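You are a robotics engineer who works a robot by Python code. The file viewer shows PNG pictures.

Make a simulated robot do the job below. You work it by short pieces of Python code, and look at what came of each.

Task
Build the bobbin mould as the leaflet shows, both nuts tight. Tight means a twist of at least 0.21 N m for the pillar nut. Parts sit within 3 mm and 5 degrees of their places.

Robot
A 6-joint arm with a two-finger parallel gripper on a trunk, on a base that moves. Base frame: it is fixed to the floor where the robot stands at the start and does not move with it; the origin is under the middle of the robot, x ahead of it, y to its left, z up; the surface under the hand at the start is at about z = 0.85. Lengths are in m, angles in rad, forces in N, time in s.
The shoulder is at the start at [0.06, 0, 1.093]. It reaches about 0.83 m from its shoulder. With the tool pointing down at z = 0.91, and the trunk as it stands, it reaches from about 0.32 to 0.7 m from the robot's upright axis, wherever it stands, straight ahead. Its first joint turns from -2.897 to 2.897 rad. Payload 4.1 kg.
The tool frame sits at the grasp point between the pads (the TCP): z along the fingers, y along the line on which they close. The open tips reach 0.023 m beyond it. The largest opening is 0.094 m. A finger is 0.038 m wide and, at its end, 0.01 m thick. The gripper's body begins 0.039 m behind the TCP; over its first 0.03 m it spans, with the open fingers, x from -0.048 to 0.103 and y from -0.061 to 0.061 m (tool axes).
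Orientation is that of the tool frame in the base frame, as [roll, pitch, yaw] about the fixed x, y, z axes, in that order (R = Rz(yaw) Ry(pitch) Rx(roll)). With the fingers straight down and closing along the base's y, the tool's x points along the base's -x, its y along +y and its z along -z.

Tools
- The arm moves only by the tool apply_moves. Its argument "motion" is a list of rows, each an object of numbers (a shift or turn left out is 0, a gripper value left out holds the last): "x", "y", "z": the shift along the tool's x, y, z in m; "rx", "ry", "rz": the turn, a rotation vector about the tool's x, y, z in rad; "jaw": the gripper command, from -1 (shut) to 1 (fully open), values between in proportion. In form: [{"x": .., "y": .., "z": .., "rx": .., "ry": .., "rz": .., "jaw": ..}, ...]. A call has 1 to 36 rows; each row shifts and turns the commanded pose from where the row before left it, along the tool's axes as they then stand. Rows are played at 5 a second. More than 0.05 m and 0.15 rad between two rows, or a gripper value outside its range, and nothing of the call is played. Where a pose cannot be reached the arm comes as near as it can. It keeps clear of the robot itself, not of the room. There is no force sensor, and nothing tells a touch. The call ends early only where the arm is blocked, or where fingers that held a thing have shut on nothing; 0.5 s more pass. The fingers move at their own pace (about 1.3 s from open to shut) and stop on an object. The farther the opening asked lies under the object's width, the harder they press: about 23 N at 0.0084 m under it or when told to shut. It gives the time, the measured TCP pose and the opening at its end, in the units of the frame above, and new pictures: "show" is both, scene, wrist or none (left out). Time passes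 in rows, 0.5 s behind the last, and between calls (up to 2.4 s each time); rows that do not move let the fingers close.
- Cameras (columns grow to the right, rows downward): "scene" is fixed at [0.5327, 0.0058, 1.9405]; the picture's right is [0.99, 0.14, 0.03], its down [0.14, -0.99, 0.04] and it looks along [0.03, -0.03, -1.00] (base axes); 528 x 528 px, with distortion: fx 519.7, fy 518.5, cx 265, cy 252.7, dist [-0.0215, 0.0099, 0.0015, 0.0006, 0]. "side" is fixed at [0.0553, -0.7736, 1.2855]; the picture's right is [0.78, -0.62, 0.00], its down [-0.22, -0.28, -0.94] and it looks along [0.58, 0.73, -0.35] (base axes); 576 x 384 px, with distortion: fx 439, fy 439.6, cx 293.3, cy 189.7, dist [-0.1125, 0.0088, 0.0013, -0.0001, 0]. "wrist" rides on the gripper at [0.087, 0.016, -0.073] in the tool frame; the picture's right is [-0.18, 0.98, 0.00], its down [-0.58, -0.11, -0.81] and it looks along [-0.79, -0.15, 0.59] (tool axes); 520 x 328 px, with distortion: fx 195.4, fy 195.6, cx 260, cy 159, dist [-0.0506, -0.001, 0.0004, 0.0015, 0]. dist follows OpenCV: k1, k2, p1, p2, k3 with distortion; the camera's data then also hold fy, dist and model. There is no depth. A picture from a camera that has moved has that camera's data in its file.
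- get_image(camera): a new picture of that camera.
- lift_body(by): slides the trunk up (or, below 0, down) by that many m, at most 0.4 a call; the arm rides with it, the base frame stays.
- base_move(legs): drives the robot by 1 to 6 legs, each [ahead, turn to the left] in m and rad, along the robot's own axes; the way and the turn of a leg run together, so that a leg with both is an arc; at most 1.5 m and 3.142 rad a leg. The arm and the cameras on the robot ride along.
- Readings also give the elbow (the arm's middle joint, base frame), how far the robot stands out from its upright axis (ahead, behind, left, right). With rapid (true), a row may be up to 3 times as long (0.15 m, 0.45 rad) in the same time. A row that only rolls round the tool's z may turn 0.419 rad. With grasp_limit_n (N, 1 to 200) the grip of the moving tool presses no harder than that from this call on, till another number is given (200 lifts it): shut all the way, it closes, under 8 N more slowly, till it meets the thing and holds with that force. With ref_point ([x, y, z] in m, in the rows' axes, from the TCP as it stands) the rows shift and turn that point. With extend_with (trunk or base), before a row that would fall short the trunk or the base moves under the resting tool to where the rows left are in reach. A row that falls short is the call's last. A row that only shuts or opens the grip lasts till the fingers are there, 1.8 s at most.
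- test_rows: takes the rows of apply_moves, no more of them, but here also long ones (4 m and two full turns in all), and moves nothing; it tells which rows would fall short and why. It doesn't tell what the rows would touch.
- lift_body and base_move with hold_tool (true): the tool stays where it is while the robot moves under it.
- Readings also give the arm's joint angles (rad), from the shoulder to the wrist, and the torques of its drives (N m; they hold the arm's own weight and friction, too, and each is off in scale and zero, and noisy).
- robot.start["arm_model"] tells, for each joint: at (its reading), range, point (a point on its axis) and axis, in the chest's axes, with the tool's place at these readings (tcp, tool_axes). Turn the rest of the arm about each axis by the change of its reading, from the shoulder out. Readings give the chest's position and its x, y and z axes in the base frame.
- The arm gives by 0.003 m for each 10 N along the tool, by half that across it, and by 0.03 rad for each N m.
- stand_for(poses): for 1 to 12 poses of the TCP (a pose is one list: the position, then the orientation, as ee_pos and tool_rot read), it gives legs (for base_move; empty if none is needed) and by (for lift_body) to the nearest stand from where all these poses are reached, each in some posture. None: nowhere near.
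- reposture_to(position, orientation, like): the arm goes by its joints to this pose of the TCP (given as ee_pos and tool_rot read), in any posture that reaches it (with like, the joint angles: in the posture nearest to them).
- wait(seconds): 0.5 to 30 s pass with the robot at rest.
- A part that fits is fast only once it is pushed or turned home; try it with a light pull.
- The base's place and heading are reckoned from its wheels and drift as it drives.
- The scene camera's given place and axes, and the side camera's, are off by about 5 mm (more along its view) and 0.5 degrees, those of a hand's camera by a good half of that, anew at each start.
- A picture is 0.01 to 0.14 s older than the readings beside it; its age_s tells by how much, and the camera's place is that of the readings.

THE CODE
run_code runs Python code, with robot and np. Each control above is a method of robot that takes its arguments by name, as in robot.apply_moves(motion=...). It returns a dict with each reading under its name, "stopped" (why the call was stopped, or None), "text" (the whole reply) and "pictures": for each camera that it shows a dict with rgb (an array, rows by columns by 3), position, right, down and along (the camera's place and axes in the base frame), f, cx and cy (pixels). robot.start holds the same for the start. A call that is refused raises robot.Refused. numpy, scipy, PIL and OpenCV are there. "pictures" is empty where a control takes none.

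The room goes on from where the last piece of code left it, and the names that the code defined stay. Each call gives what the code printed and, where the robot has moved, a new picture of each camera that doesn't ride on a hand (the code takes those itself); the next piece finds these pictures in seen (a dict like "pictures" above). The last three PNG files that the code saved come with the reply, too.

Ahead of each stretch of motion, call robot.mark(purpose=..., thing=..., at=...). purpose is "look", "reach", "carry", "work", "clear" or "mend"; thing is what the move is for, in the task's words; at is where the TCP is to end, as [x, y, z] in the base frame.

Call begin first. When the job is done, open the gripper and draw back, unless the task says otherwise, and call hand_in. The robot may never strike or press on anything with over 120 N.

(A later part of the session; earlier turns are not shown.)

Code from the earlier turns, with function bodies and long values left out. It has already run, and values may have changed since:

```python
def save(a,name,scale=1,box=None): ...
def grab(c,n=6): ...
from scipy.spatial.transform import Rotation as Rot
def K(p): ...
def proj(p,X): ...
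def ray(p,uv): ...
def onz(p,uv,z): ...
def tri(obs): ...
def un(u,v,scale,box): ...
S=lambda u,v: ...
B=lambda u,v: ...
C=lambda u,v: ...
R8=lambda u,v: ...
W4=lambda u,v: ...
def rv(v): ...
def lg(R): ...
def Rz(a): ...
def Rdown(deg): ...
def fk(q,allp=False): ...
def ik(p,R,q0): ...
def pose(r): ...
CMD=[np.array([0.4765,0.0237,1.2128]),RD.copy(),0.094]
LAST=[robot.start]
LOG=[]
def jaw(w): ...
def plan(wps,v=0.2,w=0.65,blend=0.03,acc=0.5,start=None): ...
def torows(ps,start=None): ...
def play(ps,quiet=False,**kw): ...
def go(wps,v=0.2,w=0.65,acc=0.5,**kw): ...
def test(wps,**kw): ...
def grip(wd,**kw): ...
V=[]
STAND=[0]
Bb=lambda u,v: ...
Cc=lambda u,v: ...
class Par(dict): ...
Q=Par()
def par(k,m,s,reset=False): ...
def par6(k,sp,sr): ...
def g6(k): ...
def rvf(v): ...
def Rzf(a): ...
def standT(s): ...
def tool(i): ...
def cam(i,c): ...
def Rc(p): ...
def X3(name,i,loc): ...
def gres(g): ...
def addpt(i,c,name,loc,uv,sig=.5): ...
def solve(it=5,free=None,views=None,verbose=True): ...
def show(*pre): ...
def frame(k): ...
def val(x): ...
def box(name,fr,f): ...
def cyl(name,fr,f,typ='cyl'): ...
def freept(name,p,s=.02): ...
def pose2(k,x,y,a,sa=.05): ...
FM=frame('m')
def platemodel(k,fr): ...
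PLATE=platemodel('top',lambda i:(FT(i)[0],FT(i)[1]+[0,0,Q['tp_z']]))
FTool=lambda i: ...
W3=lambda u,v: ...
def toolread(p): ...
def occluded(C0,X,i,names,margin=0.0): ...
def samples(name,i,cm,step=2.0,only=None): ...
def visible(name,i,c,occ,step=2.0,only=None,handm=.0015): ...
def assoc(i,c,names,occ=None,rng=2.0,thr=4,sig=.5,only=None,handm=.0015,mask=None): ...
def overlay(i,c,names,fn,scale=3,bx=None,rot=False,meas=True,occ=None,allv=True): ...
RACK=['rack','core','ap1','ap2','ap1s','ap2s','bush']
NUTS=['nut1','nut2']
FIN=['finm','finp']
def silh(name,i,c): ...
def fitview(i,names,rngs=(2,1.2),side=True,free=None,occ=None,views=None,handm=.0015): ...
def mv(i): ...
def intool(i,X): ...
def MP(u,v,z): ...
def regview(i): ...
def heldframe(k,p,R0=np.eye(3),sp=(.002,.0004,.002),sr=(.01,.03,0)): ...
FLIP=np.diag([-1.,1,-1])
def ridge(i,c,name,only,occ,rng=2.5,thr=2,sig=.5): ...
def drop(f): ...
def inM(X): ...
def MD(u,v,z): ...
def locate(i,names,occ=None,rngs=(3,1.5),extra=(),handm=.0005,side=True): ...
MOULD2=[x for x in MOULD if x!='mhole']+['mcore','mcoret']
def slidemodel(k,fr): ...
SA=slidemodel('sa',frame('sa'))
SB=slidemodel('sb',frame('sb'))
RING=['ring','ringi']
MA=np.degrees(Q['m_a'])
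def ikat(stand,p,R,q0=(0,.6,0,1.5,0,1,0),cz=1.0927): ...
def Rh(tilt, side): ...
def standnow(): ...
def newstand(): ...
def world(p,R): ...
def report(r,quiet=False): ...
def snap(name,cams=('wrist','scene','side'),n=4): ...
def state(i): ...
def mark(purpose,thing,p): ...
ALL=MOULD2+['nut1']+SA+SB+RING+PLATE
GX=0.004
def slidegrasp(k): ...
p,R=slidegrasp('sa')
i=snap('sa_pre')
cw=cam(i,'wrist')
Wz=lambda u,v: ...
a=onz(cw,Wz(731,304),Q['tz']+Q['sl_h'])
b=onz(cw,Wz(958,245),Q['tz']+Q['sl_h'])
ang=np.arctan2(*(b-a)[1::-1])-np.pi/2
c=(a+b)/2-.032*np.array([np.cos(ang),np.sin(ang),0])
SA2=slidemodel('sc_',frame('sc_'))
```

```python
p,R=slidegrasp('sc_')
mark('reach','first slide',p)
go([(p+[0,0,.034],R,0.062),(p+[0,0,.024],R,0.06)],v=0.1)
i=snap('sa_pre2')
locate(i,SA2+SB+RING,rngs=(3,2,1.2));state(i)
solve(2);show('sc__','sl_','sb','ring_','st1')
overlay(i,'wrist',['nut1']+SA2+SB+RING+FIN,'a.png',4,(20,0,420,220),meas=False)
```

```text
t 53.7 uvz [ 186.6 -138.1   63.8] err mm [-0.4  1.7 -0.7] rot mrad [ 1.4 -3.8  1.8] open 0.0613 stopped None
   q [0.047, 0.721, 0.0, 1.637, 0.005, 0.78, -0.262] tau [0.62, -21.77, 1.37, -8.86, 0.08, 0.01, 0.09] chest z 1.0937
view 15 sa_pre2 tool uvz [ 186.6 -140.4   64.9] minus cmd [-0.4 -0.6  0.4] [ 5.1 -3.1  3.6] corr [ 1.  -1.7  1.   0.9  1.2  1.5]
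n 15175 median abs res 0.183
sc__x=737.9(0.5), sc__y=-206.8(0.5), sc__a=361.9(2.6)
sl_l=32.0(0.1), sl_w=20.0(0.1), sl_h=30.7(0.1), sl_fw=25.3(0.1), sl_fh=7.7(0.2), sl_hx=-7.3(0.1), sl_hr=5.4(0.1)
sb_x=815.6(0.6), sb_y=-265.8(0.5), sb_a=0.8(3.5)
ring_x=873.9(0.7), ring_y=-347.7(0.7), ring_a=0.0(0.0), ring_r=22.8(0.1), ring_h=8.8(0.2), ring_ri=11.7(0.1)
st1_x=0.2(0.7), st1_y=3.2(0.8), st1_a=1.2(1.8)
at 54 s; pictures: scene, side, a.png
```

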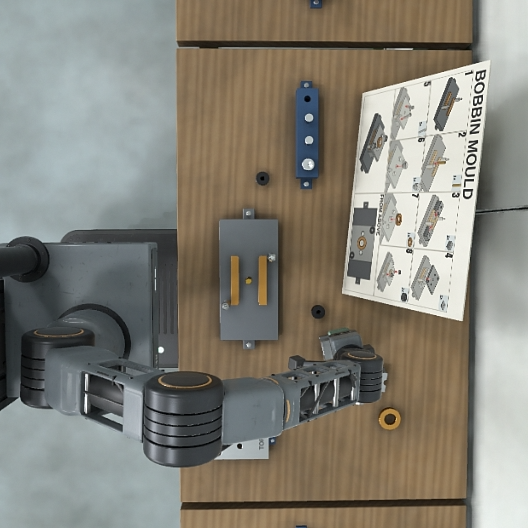

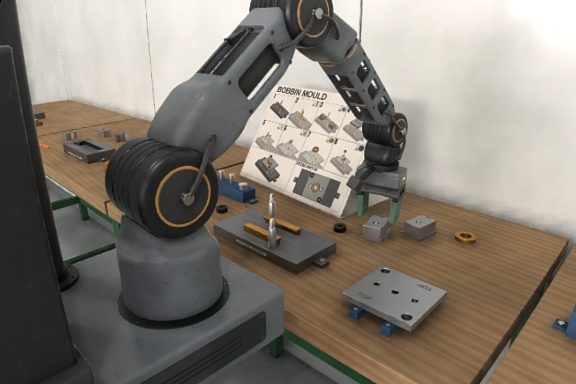

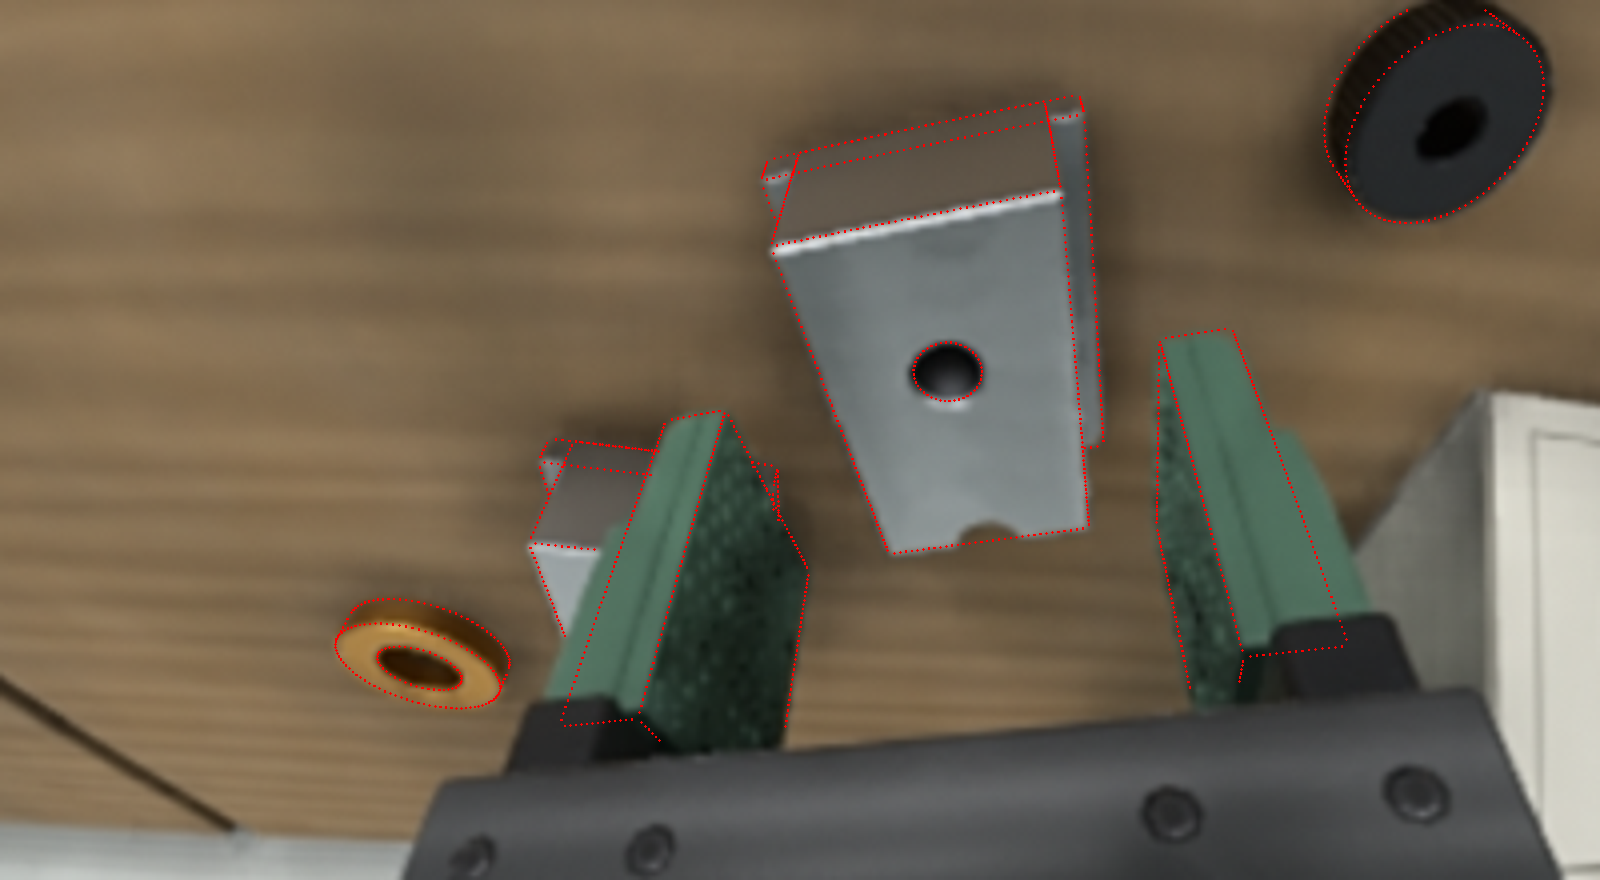

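```python
p,R=slidegrasp('sc_')
go([(p+[0,.0004,-.0005],R,0.052)],v=0.06)
grip(0.0)
i=snap('sa_grip')
FHS=heldframe('hs',(GX,0,.0405),FLIP,sp=(.002,.0005,.002),sr=(.01,.02,.01));HS=slidemodel('hsl',FHS)
locate(i,HS+['nut1']+SB+RING,rngs=(3,2,1.2),extra=('hs_',));state(i);show('hs_')
overlay(i,'wrist',['nut1']+HS+SB+RING+FIN,'a.png',4,(20,0,420,220),meas=False)
if 0.036<LAST[0]['opening']<0.042:
    mark('carry','first slide',MP(0,-.083,.0635))
    p0=CMD[0].copy()
    go([(p0+[0,0,.035],None,None,.1),(MP(.06,-.10,.10),Rdown(MA+70)),(MP(0,-.085,.085),Rdown(MA+90)),(MP(0,-.085,.070),None,None,.06)],w=.7)
    i=snap('sa_hover')
    locate(i,HS+MOULD2,rngs=(3,2,1.2));state(i)
    overlay(i,'wrist',HS+MOULD2+FIN,'b.png',4,(60,0,460,220),meas=False)
```

```text
t 54.9 uvz [ 186.5 -141.3   41.4] err mm [-0.5 -2.   1.4] rot mrad [ 1.4 -3.8 -0.1] open 0.0516 stopped None
   q [0.049, 0.768, 0.0, 1.637, 0.005, 0.733, -0.264] tau [0.98, -22.65, 1.1, -8.32, 0.17, -0.08, -0.02] chest z 1.0937
t 55.9 uvz [ 186.6 -141.    41.5] err mm [-0.5 -1.7  1.5] rot mrad [ 1.4 -3.8 -0.1] open 0.04 stopped None
   q [0.047, 0.768, 0.0, 1.637, 0.005, 0.733, -0.264] tau [0.64, -22.06, 0.95, -8.17, 0.26, 0.16, -0.07] chest z 1.0937
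view 16 sa_grip tool uvz [ 186.7 -141.    40. ] minus cmd [-0.4 -1.7 -0. ] [-0.1 -5.3 -0.9] corr [ 0.3  0.1 -1.7 -3.2 -0.7  1.3]
hs_0=2.8(0.2), hs_3=5.0(4.0), hs_1=-0.2(0.1), hs_4=-1.6(3.9), hs_2=40.7(0.2), hs_5=7.4(3.4)
t 59.5 uvz [  0.8 -85.   69.3] err mm [ 0.8  0.  -0.7] rot mrad [ 1.   1.6 -4.1] open 0.04 stopped None
   q [-0.106, 0.3, 0.0, 2.372, 0.005, 0.469, -1.461] tau [0.62, -16.0, 1.16, -7.18, 0.09, -0.04, 0.05] chest z 1.0937
view 17 sa_hover tool uvz [  0.7 -85.1  69.4] minus cmd [ 0.7 -0.1 -0.6] [ 1.1  0.7 -4.3] corr [-0.2  0.3  0.2 -1.1  1.5  0.5]
at 60 s; pictures: scene, side, a.png, b.png
```

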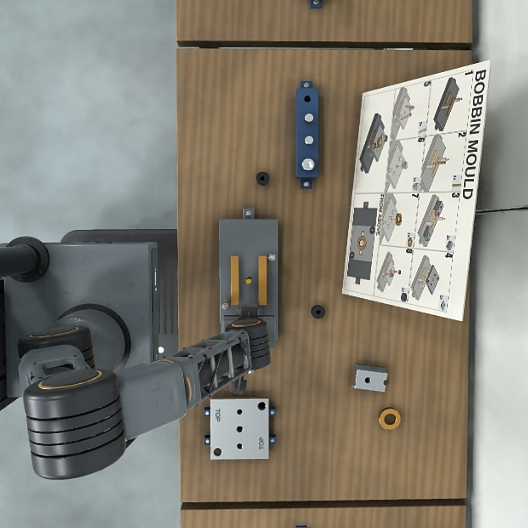

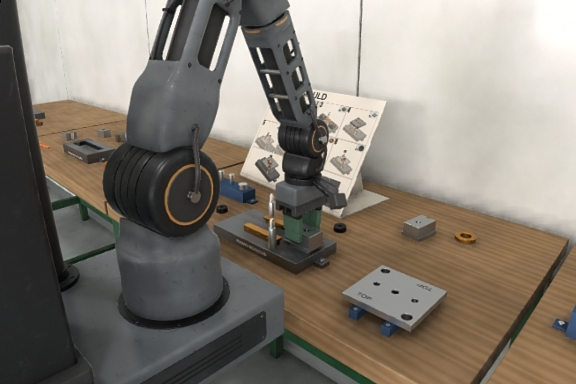

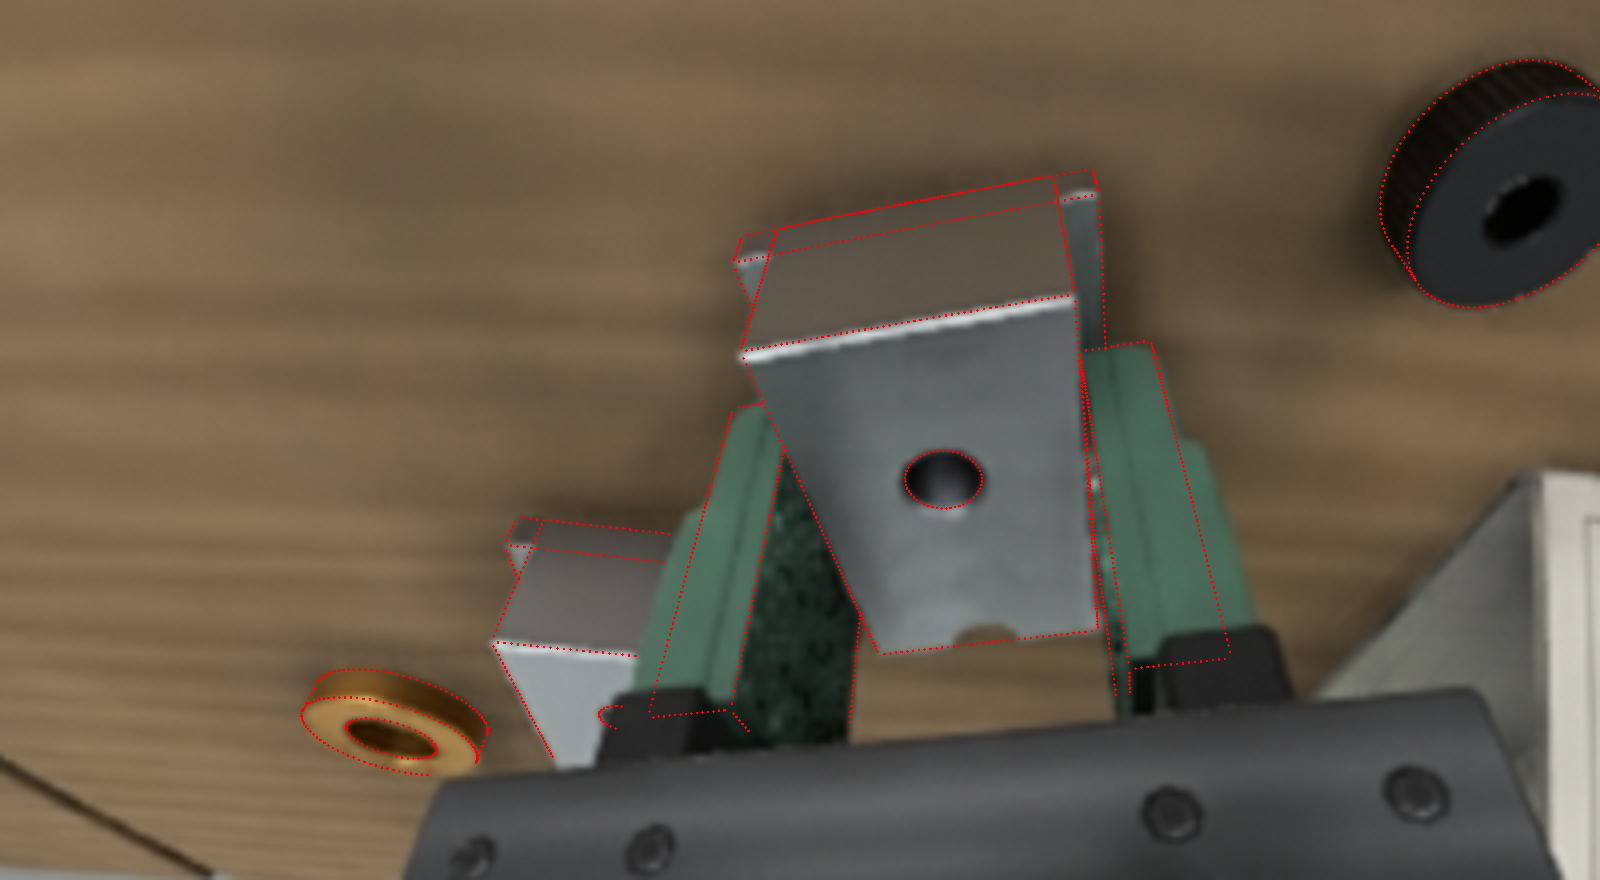

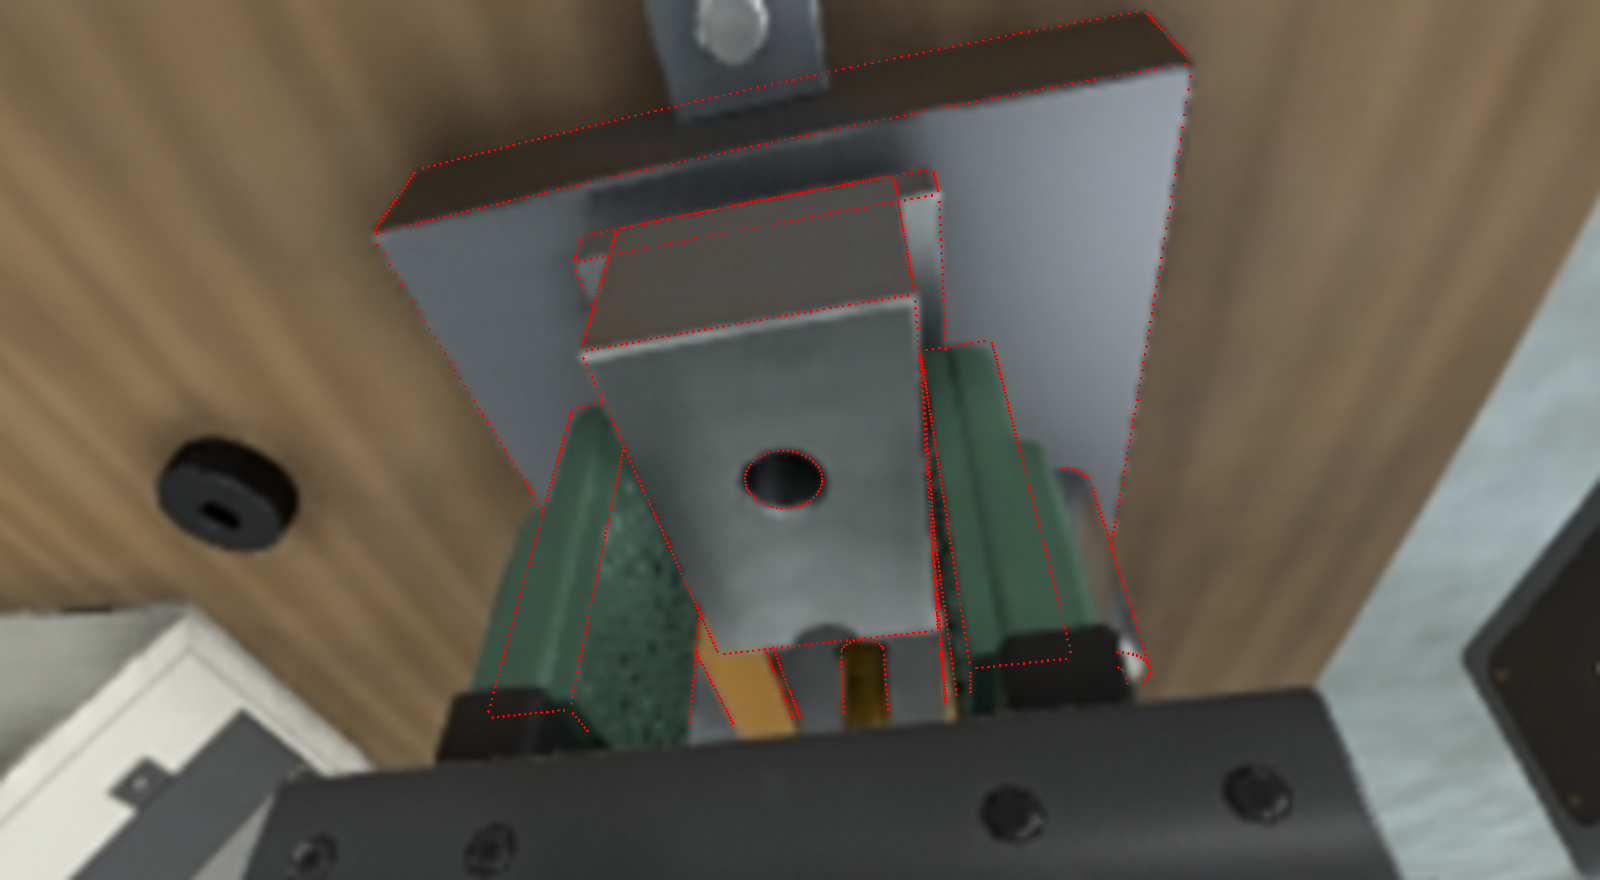

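```python
def aim(i,fr,td,Rd=None):
    Rh_,th=fr(i);c,Rcm=V[i]['cmd'];D=np.eye(3) if Rd is None else Rd@Rh_.T
    return td+D@(c-th),D@Rcm
def where(i,fr,Rd):
    R,t=fr(i);print('part uvz',(inM(t)[0]*1e3).round(2),'rot mrad',(lg(R@Rd.T)@FM(0)[0]*1e3).round(1))
RSR=Rz(Q['m_a']+np.pi/2);where(i,FHS,RSR)
Q['hs_5']*=.5;Q['hs_3']*=.5;where(i,FHS,RSR)
a=aim(i,FHS,MP(0,-.086,.0222),RSR);b=aim(i,FHS,MP(0,-.070,.0222),RSR)
mark('work','first slide',aim(i,FHS,MP(0,-.032,.0222),RSR)[0])
go([a,b],v=.02,acc=.3)
i=snap('sa_in1');locate(i,HS+MOULD2+['nut1'],rngs=(3,2,1.2));state(i);where(i,FHS,RSR)
overlay(i,'wrist',HS+MOULD2+FIN,'b.png',4,(60,0,460,220),meas=False)
```

```text
part uvz [  0.9  -87.84  28.66] rot mrad [  2.7  -4.3 -11.3]
part uvz [  0.9  -87.84  28.66] rot mrad [ 2.7 -1.8 -7.6]
t 61.4 uvz [ -1.  -67.5  64.7] err mm [-0.2 -0.5  1.2] rot mrad [-1.3 -2.4 -3.7] open 0.04 stopped None
   q [-0.166, 0.319, 0.0, 2.365, -0.009, 0.457, -1.396] tau [0.39, -14.94, 1.16, -5.55, 0.21, 0.22, -0.02] chest z 1.0937
view 18 sa_in1 tool uvz [ -0.1 -67.3  64.4] minus cmd [ 0.8 -0.3  0.8] [-5.6  1.3 -4.7] corr [-0.   0.6 -0.9 -3.9  1.4 -2.4]
part uvz [  0.01 -70.44  23.68] rot mrad [-6.8  0.6 -0.4]
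at 61 s; pictures: scene, side, b.png
```

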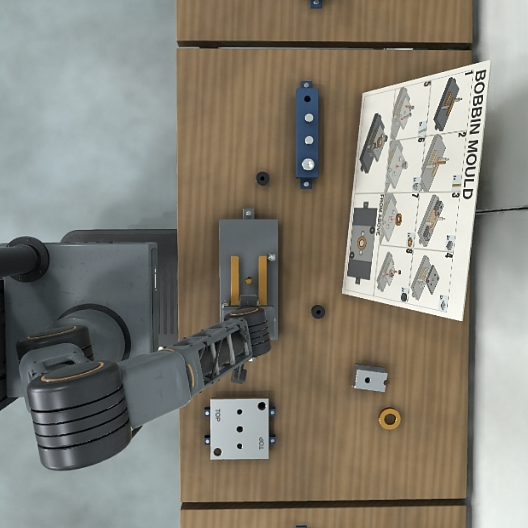

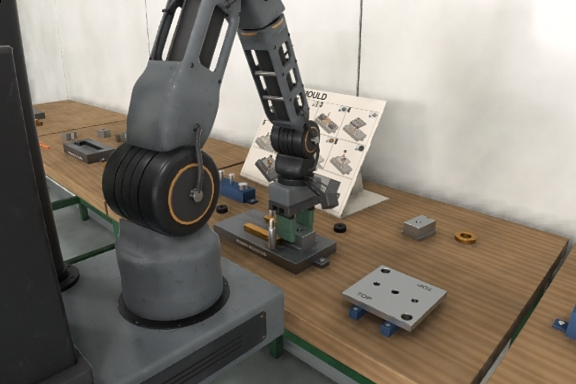

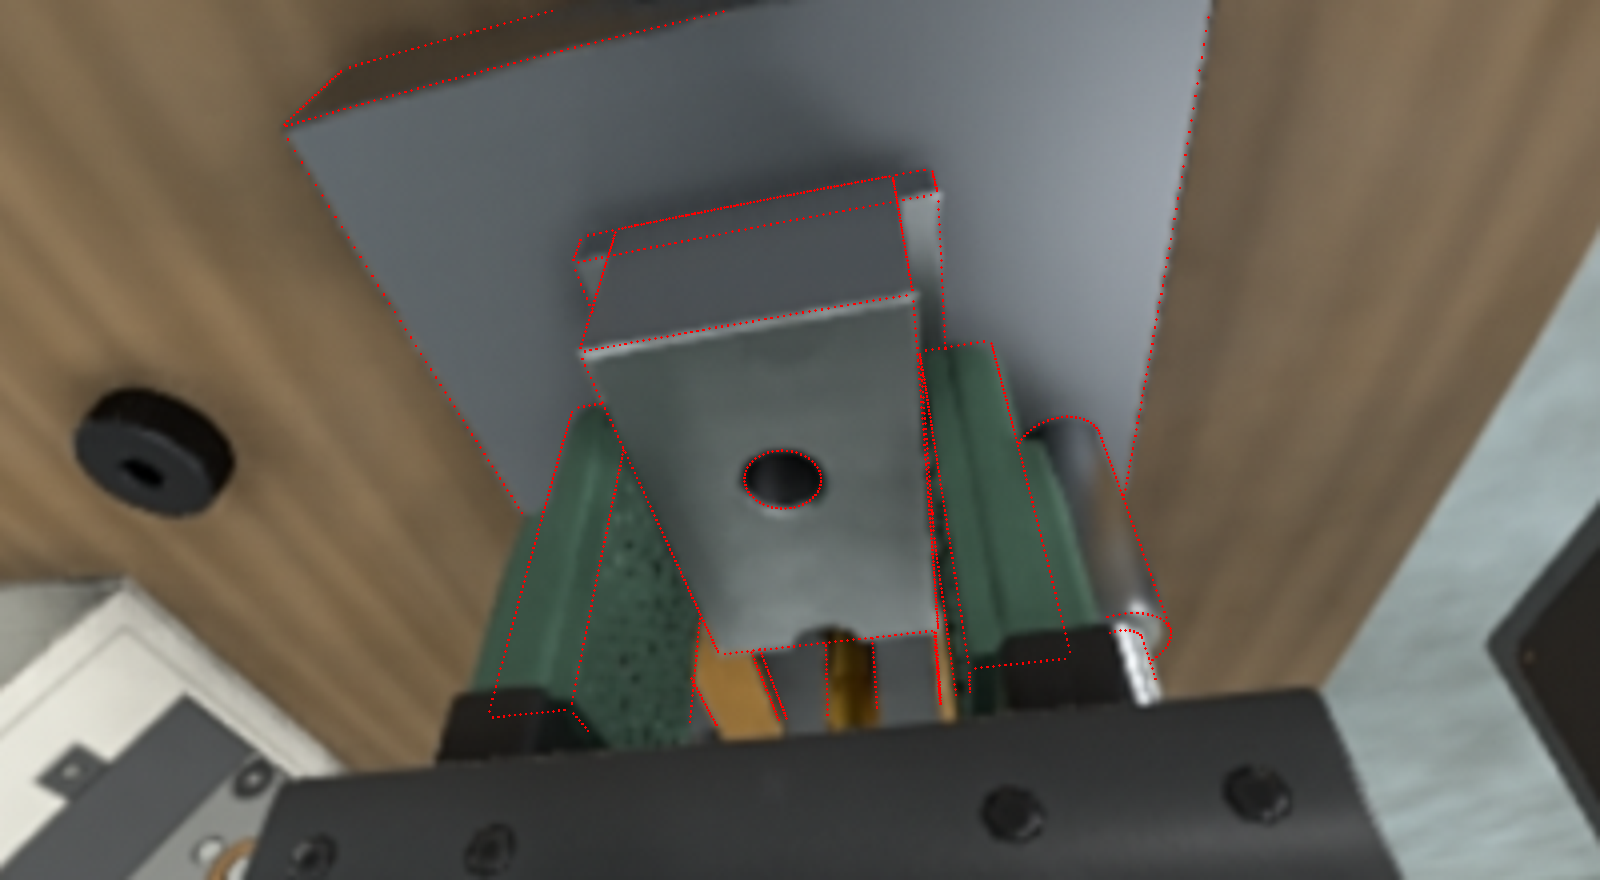

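```python
p0=CMD[0].copy()
go([(p0+MD(.0004,.030,.0003),None,None,.04),(p0+MD(.0004,.0395,.0003),None,None,.015)],acc=.3)
i=snap('sa_in2');locate(i,HS+MOULD2+['nut1'],rngs=(3,2,1.2));state(i);where(i,FHS,RSR)
overlay(i,'wrist',HS+MOULD2+FIN+['nut1'],'b.png',4,(30,0,460,220),meas=False)
overlay(i,'side',HS+MOULD2+FIN,'c.png',10,(230,170,345,275),meas=False)
```

```text
t 63.5 uvz [  0.2 -28.1  64.7] err mm [ 0.7 -0.5  0.9] rot mrad [-1.3 -1.2 -3.7] open 0.04 stopped None
   q [-0.284, 0.339, 0.0, 2.332, -0.007, 0.473, -1.279] tau [0.31, -14.91, 1.25, -6.61, 0.26, 0.11, -0.02] chest z 1.0937
view 19 sa_in2 tool uvz [  0.2 -28.4  64.1] minus cmd [ 0.7 -0.8  0.3] [-7.5  2.6 -4.2] corr [ 0.6  0.3  0.4 -5.1  2.  -1.8]
part uvz [  0.29 -31.58  23.43] rot mrad [-8.6  1.9  0.1]
at 64 s; pictures: scene, side, b.png, c.png
```

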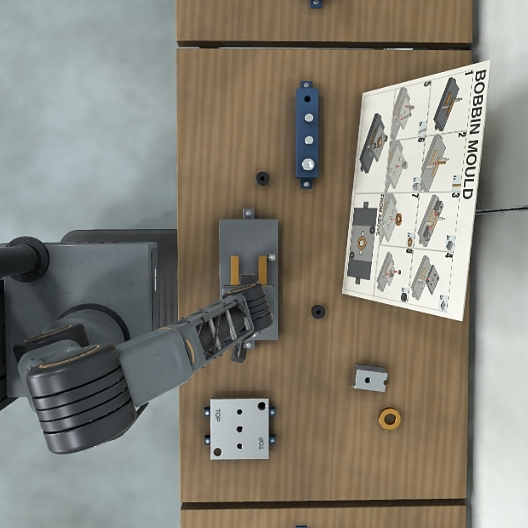

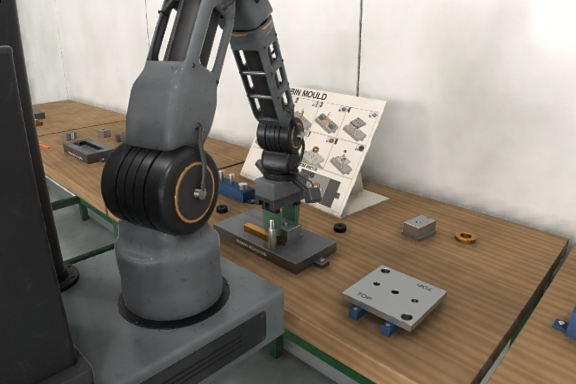

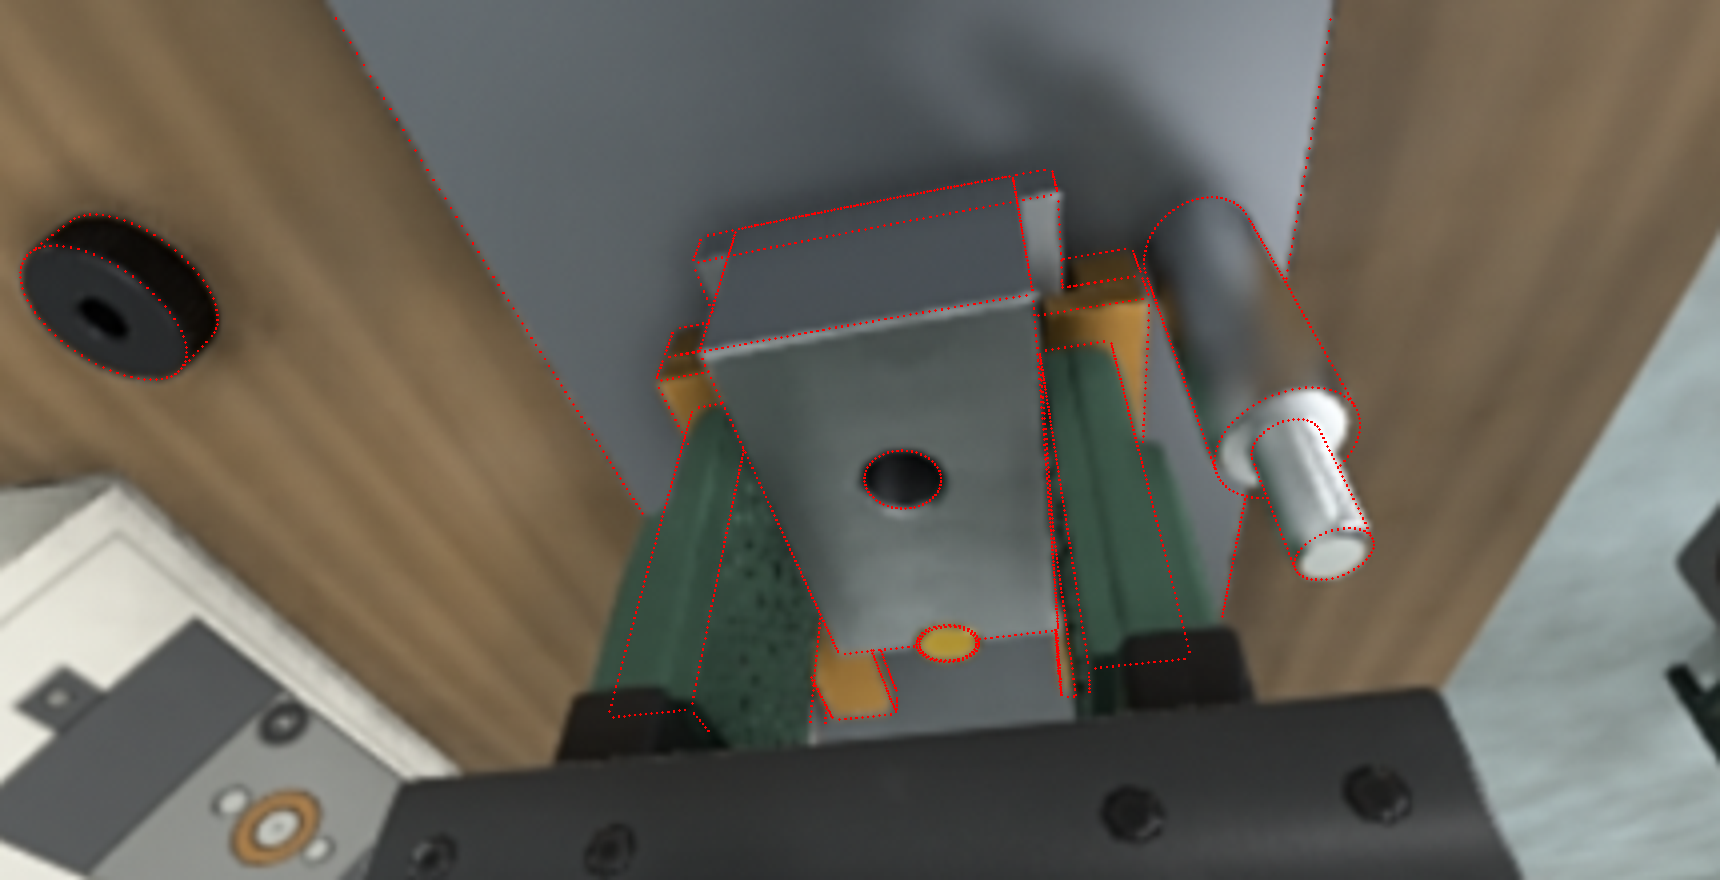

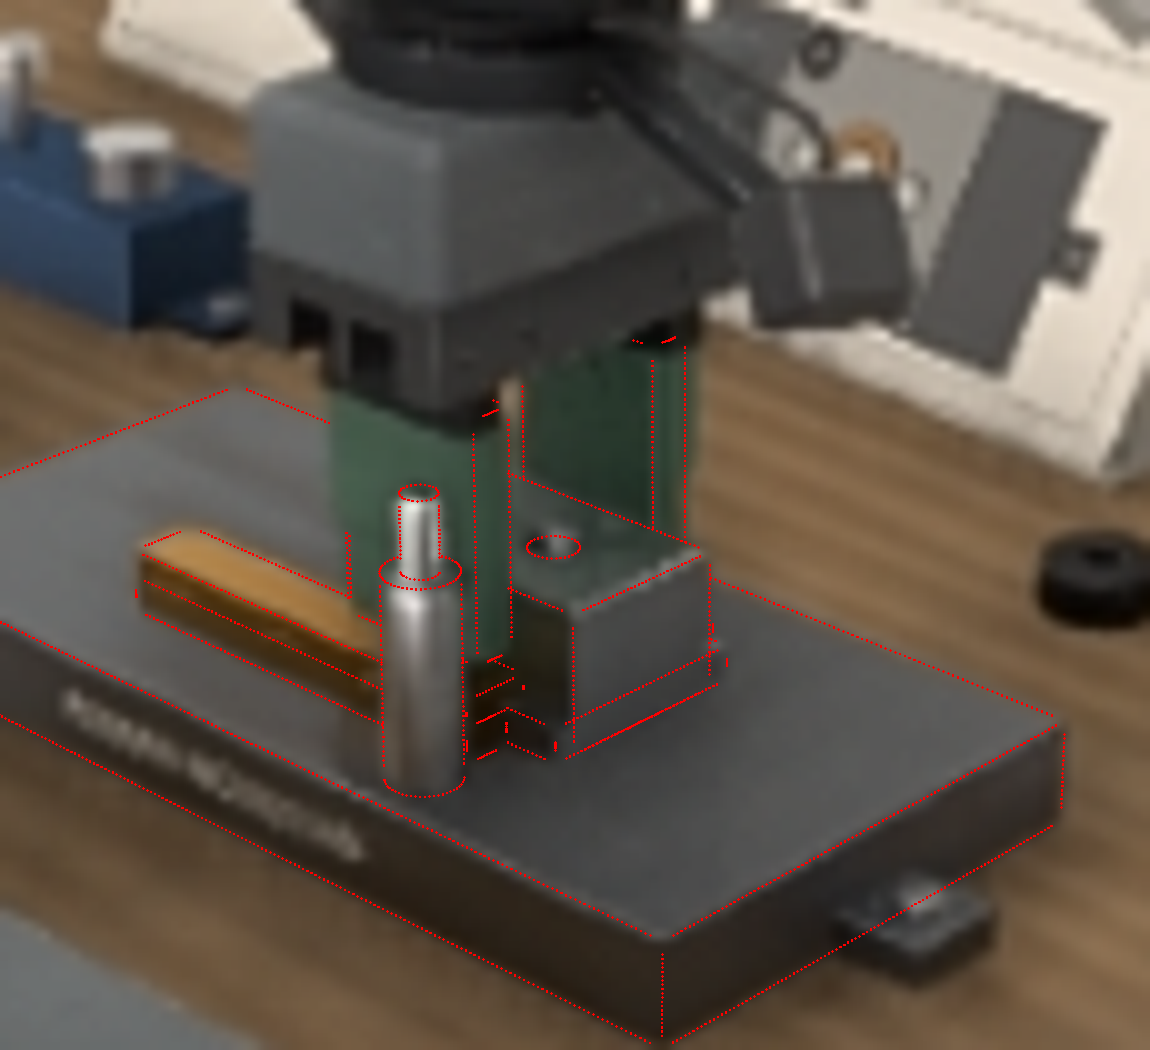

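```python
p0=CMD[0].copy()
mark('clear','first slide',p0+MD(0,0,.03))
play([(p0+MD(.0006,-.0006,0),CMD[1],0.0),(p0+MD(.0006,-.0006,0),CMD[1],0.0455)])
p,R=slidegrasp('sb')
mark('reach','second slide',p)
go([(p0+MD(.001,-.0006,.035),None,0.0455,.08),(MP(.06,-.07,.125),Rdown(MA+72),0.055),(p+[0,0,.05],R,0.062),(p+[0,0,.026],R,0.06,.08)],w=.7)
i=snap('sb_pre')
locate(i,SB+RING,rngs=(3,2,1.2));state(i)
overlay(i,'wrist',SB+RING+FIN,'a.png',4,(20,0,420,220),meas=False)
```

```text
t 64.6 uvz [ -0.2 -30.5  64. ] err mm [-0.4 -2.3  0.2] rot mrad [-1.3 -1.2 -5.7] open 0.0456 stopped None
   q [-0.283, 0.34, 0.0, 2.332, -0.007, 0.471, -1.281] tau [0.78, -14.14, 1.29, -6.03, 0.11, -0.03, 0.04] chest z 1.0938
t 68.9 uvz [ 256.1 -210.9   66.6] err mm [ 0.6 -0.2  0.1] rot mrad [-2.  -2.7  4. ] open 0.0614 stopped None
   q [0.162, 0.93, 0.0, 1.23, 0.0, 0.979, -0.019] tau [0.43, -25.66, 1.16, -9.14, 0.15, -0.08, 0.05] chest z 1.0937
view 20 sb_pre tool uvz [ 254.9 -210.8   67.1] minus cmd [-0.6 -0.2  0.6] [0.7 0.1 5.1] corr [-0.5 -1.3 -1.   1.1  1.1  1. ]
at 69 s; pictures: scene, side, a.png
```

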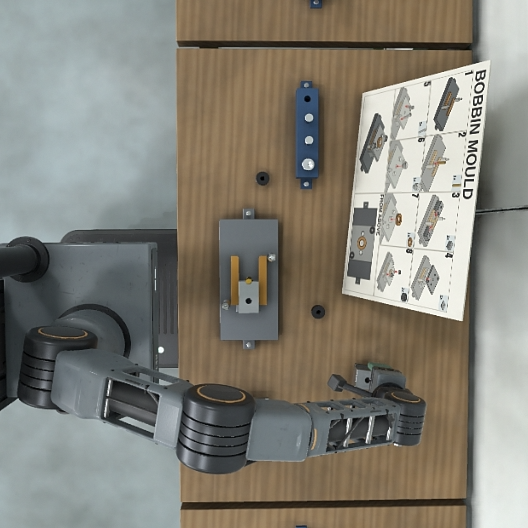

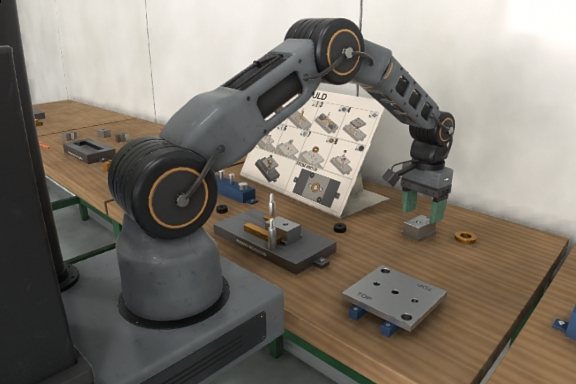

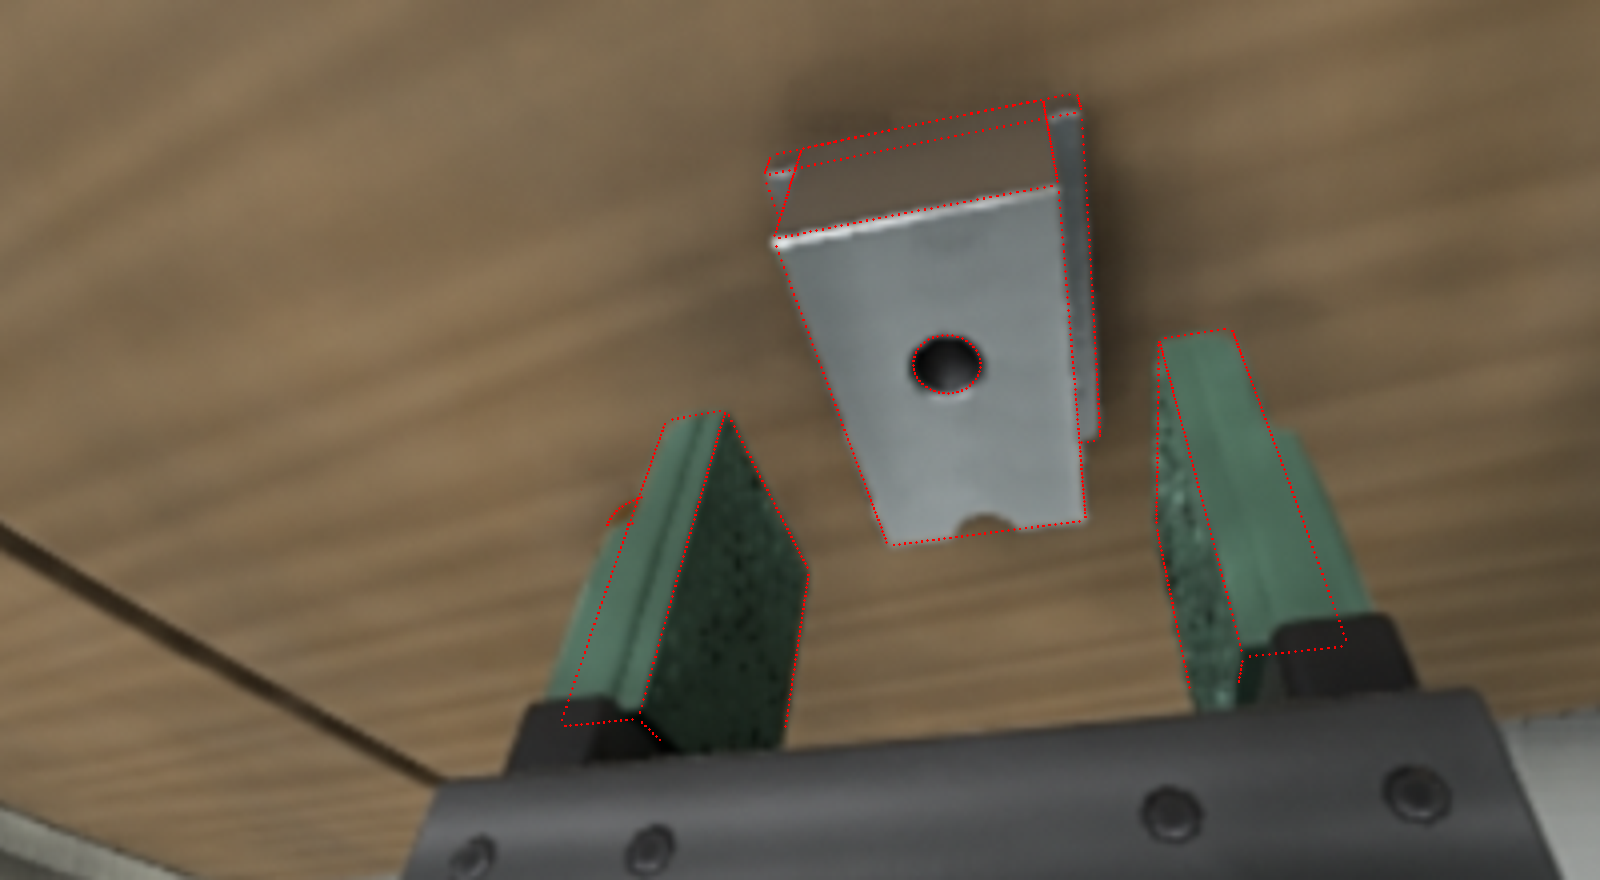

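```python
p,R=slidegrasp('sb')
go([(p+[0,0,-.0005],R,0.052)],v=0.06)
grip(0.0)
i=snap('sb_grip')
FHB=heldframe('hb',(GX,0,.0405),FLIP,sp=(.002,.0003,.002),sr=(.004,.02,.004));HB=slidemodel('hbl',FHB)
locate(i,HB,rngs=(3,2,1.2),extra=('hb_',));state(i);show('hb_')
par('sr_u',0,.0003);par('sr_v',-.032,.001)
SR=slidemodel('slr',lambda i:(FM(i)[0]@Rzf(np.pi/2),MP(Q['sr_u'],Q['sr_v'],Q['m_h'])))
if 0.036<LAST[0]['opening']<0.042:
    mark('carry','second slide',MP(0,.083,.0635))
    p0=CMD[0].copy()
    go([(p0+[0,0,.03],None,None,.1),(MP(.13,-.07,.15),Rdown(MA-45)),(MP(0,.098,.15),Rdown(MA-90)),(MP(0,.086,.09),None,None,.12),(MP(0,.085,.070),None,None,.06)],w=.7)
    i=snap('sb_hover')
    locate(i,HB+MOULD2+SR+NUTS,rngs=(3,2,1.2),extra=('hb_',));state(i)
    RSL=Rz(Q['m_a']-np.pi/2);where(i,FHB,RSL)
    overlay(i,'wrist',HB+MOULD2+SR+NUTS+FIN,'b.png',4,(60,0,460,220),meas=False)
```

```text
t 70.2 uvz [ 255.  -210.3   40.3] err mm [-0.5  0.3  0.3] rot mrad [-2.  -2.7  4. ] open 0.0515 stopped None
   q [0.164, 0.979, 0.0, 1.225, 0.0, 0.935, -0.019] tau [0.55, -25.74, 1.22, -9.21, 0.13, -0.05, 0.05] chest z 1.0937
t 71.2 uvz [ 255.  -210.2   40.4] err mm [-0.5  0.4  0.4] rot mrad [-3.1 -3.6  4. ] open 0.0398 stopped None
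   q [0.162, 0.977, 0.0, 1.227, -0.002, 0.934, -0.017] tau [0.5, -25.78, 1.32, -9.91, 0.09, 0.2, -0.01] chest z 1.0937
view 21 sb_grip tool uvz [ 255.4 -210.8   41. ] minus cmd [-0.1 -0.2  1. ] [-0.3 -2.4  3.8] corr [ 0.6 -1.1 -0.   0.1  0.   0.2]
hb_0=3.2(0.2), hb_3=-0.4(2.8), hb_1=-0.1(0.1), hb_4=-5.4(4.4), hb_2=40.4(0.2), hb_5=4.7(2.5)
t 75.2 uvz [ 0.6 85.3 70.4] err mm [0.6 0.3 0.4] rot mrad [-7.  -4.6  4.3] open 0.0398 stopped None
   q [-0.583, 0.419, 0.0, 2.159, -0.012, 0.56, 2.166] tau [1.14, -18.82, 1.35, -8.07, 0.09, -0.07, 0.04] chest z 1.0937
view 22 sb_hover tool uvz [ 0.5 85.7 70.4] minus cmd [0.5 0.7 0.4] [-3.9 -2.7  3.1] corr [ 0.3 -0.2  0.9  0.1  1.9 -1. ]
part uvz [ 0.56 89.02 30.2 ] rot mrad [-5.8 -4.7 -0. ]
at 75 s; pictures: scene, side, b.png
```

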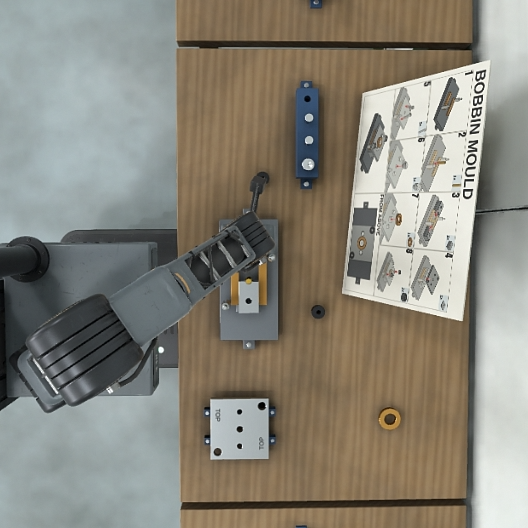

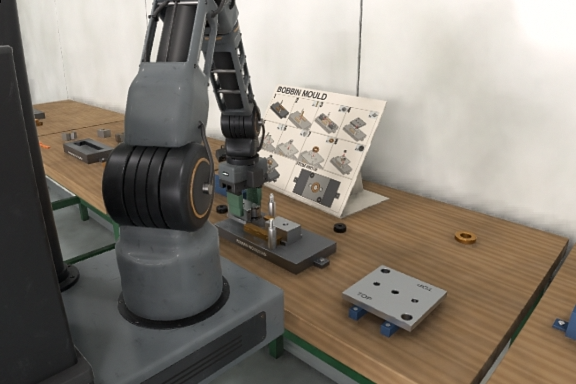

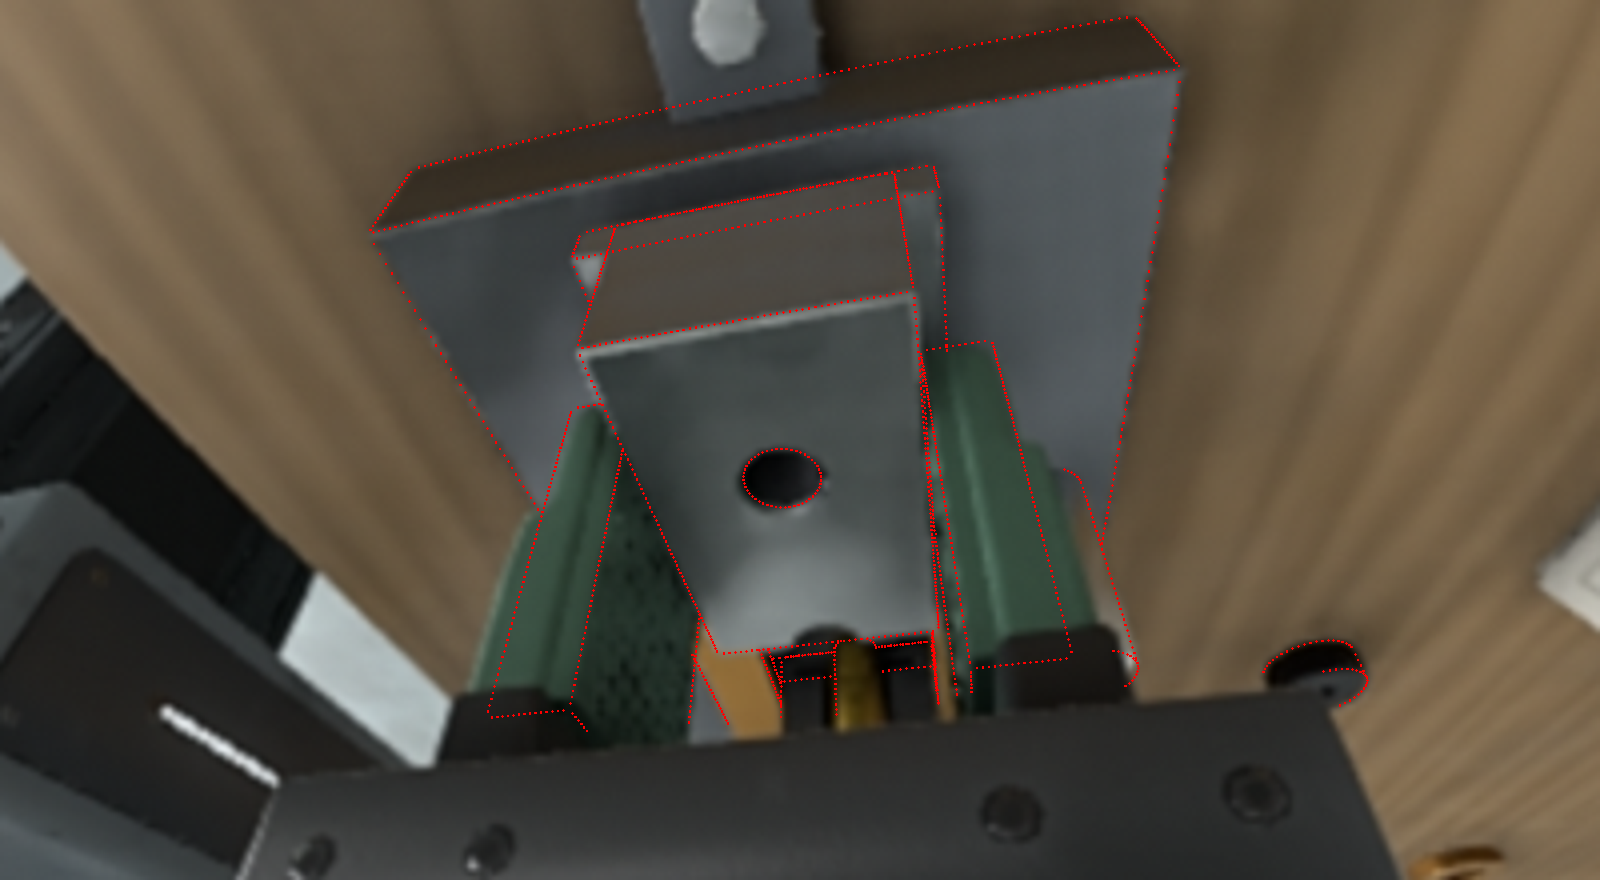

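```python
a=aim(i,FHB,MP(0.0002,.086,.0228));b=aim(i,FHB,MP(0.0002,.072,.0228));c=aim(i,FHB,MP(0.0002,.038,.0229))
mark('work','second slide',aim(i,FHB,MP(0,.032,.0228))[0])
go([a,b],v=.02,acc=.3)
e=(world(*pose(LAST[0]))[0]-CMD[0])
if np.linalg.norm(e)<.0035:
    go([c],v=.04,acc=.3)
i=snap('sb_in1');locate(i,HB+MOULD2+NUTS,occ=HB+MOULD2+SR,rngs=(3,2,1.2));state(i);where(i,FHB,RSL)
overlay(i,'wrist',HB+MOULD2+SR+NUTS+FIN,'b.png',5,(150,20,440,200),meas=False)
```

```text
t 77.1 uvz [-1.  68.2 64.8] err mm [-0.7  0.2  2.2] rot mrad [-1.   1.6  0.3] open 0.0398 stopped None
   q [-0.541, 0.419, 0.0, 2.192, -0.005, 0.531, 2.119] tau [1.1, -15.32, 1.04, -6.47, -0.17, -0.19, 0.08] chest z 1.0938
t 78.6 uvz [-0.1 32.7 63.2] err mm [ 0.3 -1.3  0.5] rot mrad [-3.  -1.6  2.3] open 0.0398 stopped None
   q [-0.454, 0.386, 0.0, 2.253, -0.005, 0.503, 2.032] tau [1.12, -14.79, 1.15, -6.52, 0.1, -0.15, -0.09] chest z 1.0937
view 23 sb_in1 tool uvz [ 0.2 32.8 63.8] minus cmd [ 0.6 -1.2  1.1] [ 2.4 -0.6  1.9] corr [ 0.   0.5 -0.1  2.5  1.2 -1.8]
part uvz [ 0.24 36.37 23.62] rot mrad [ 0.4 -2.7 -1.2]
at 79 s; pictures: scene, side, b.png
```

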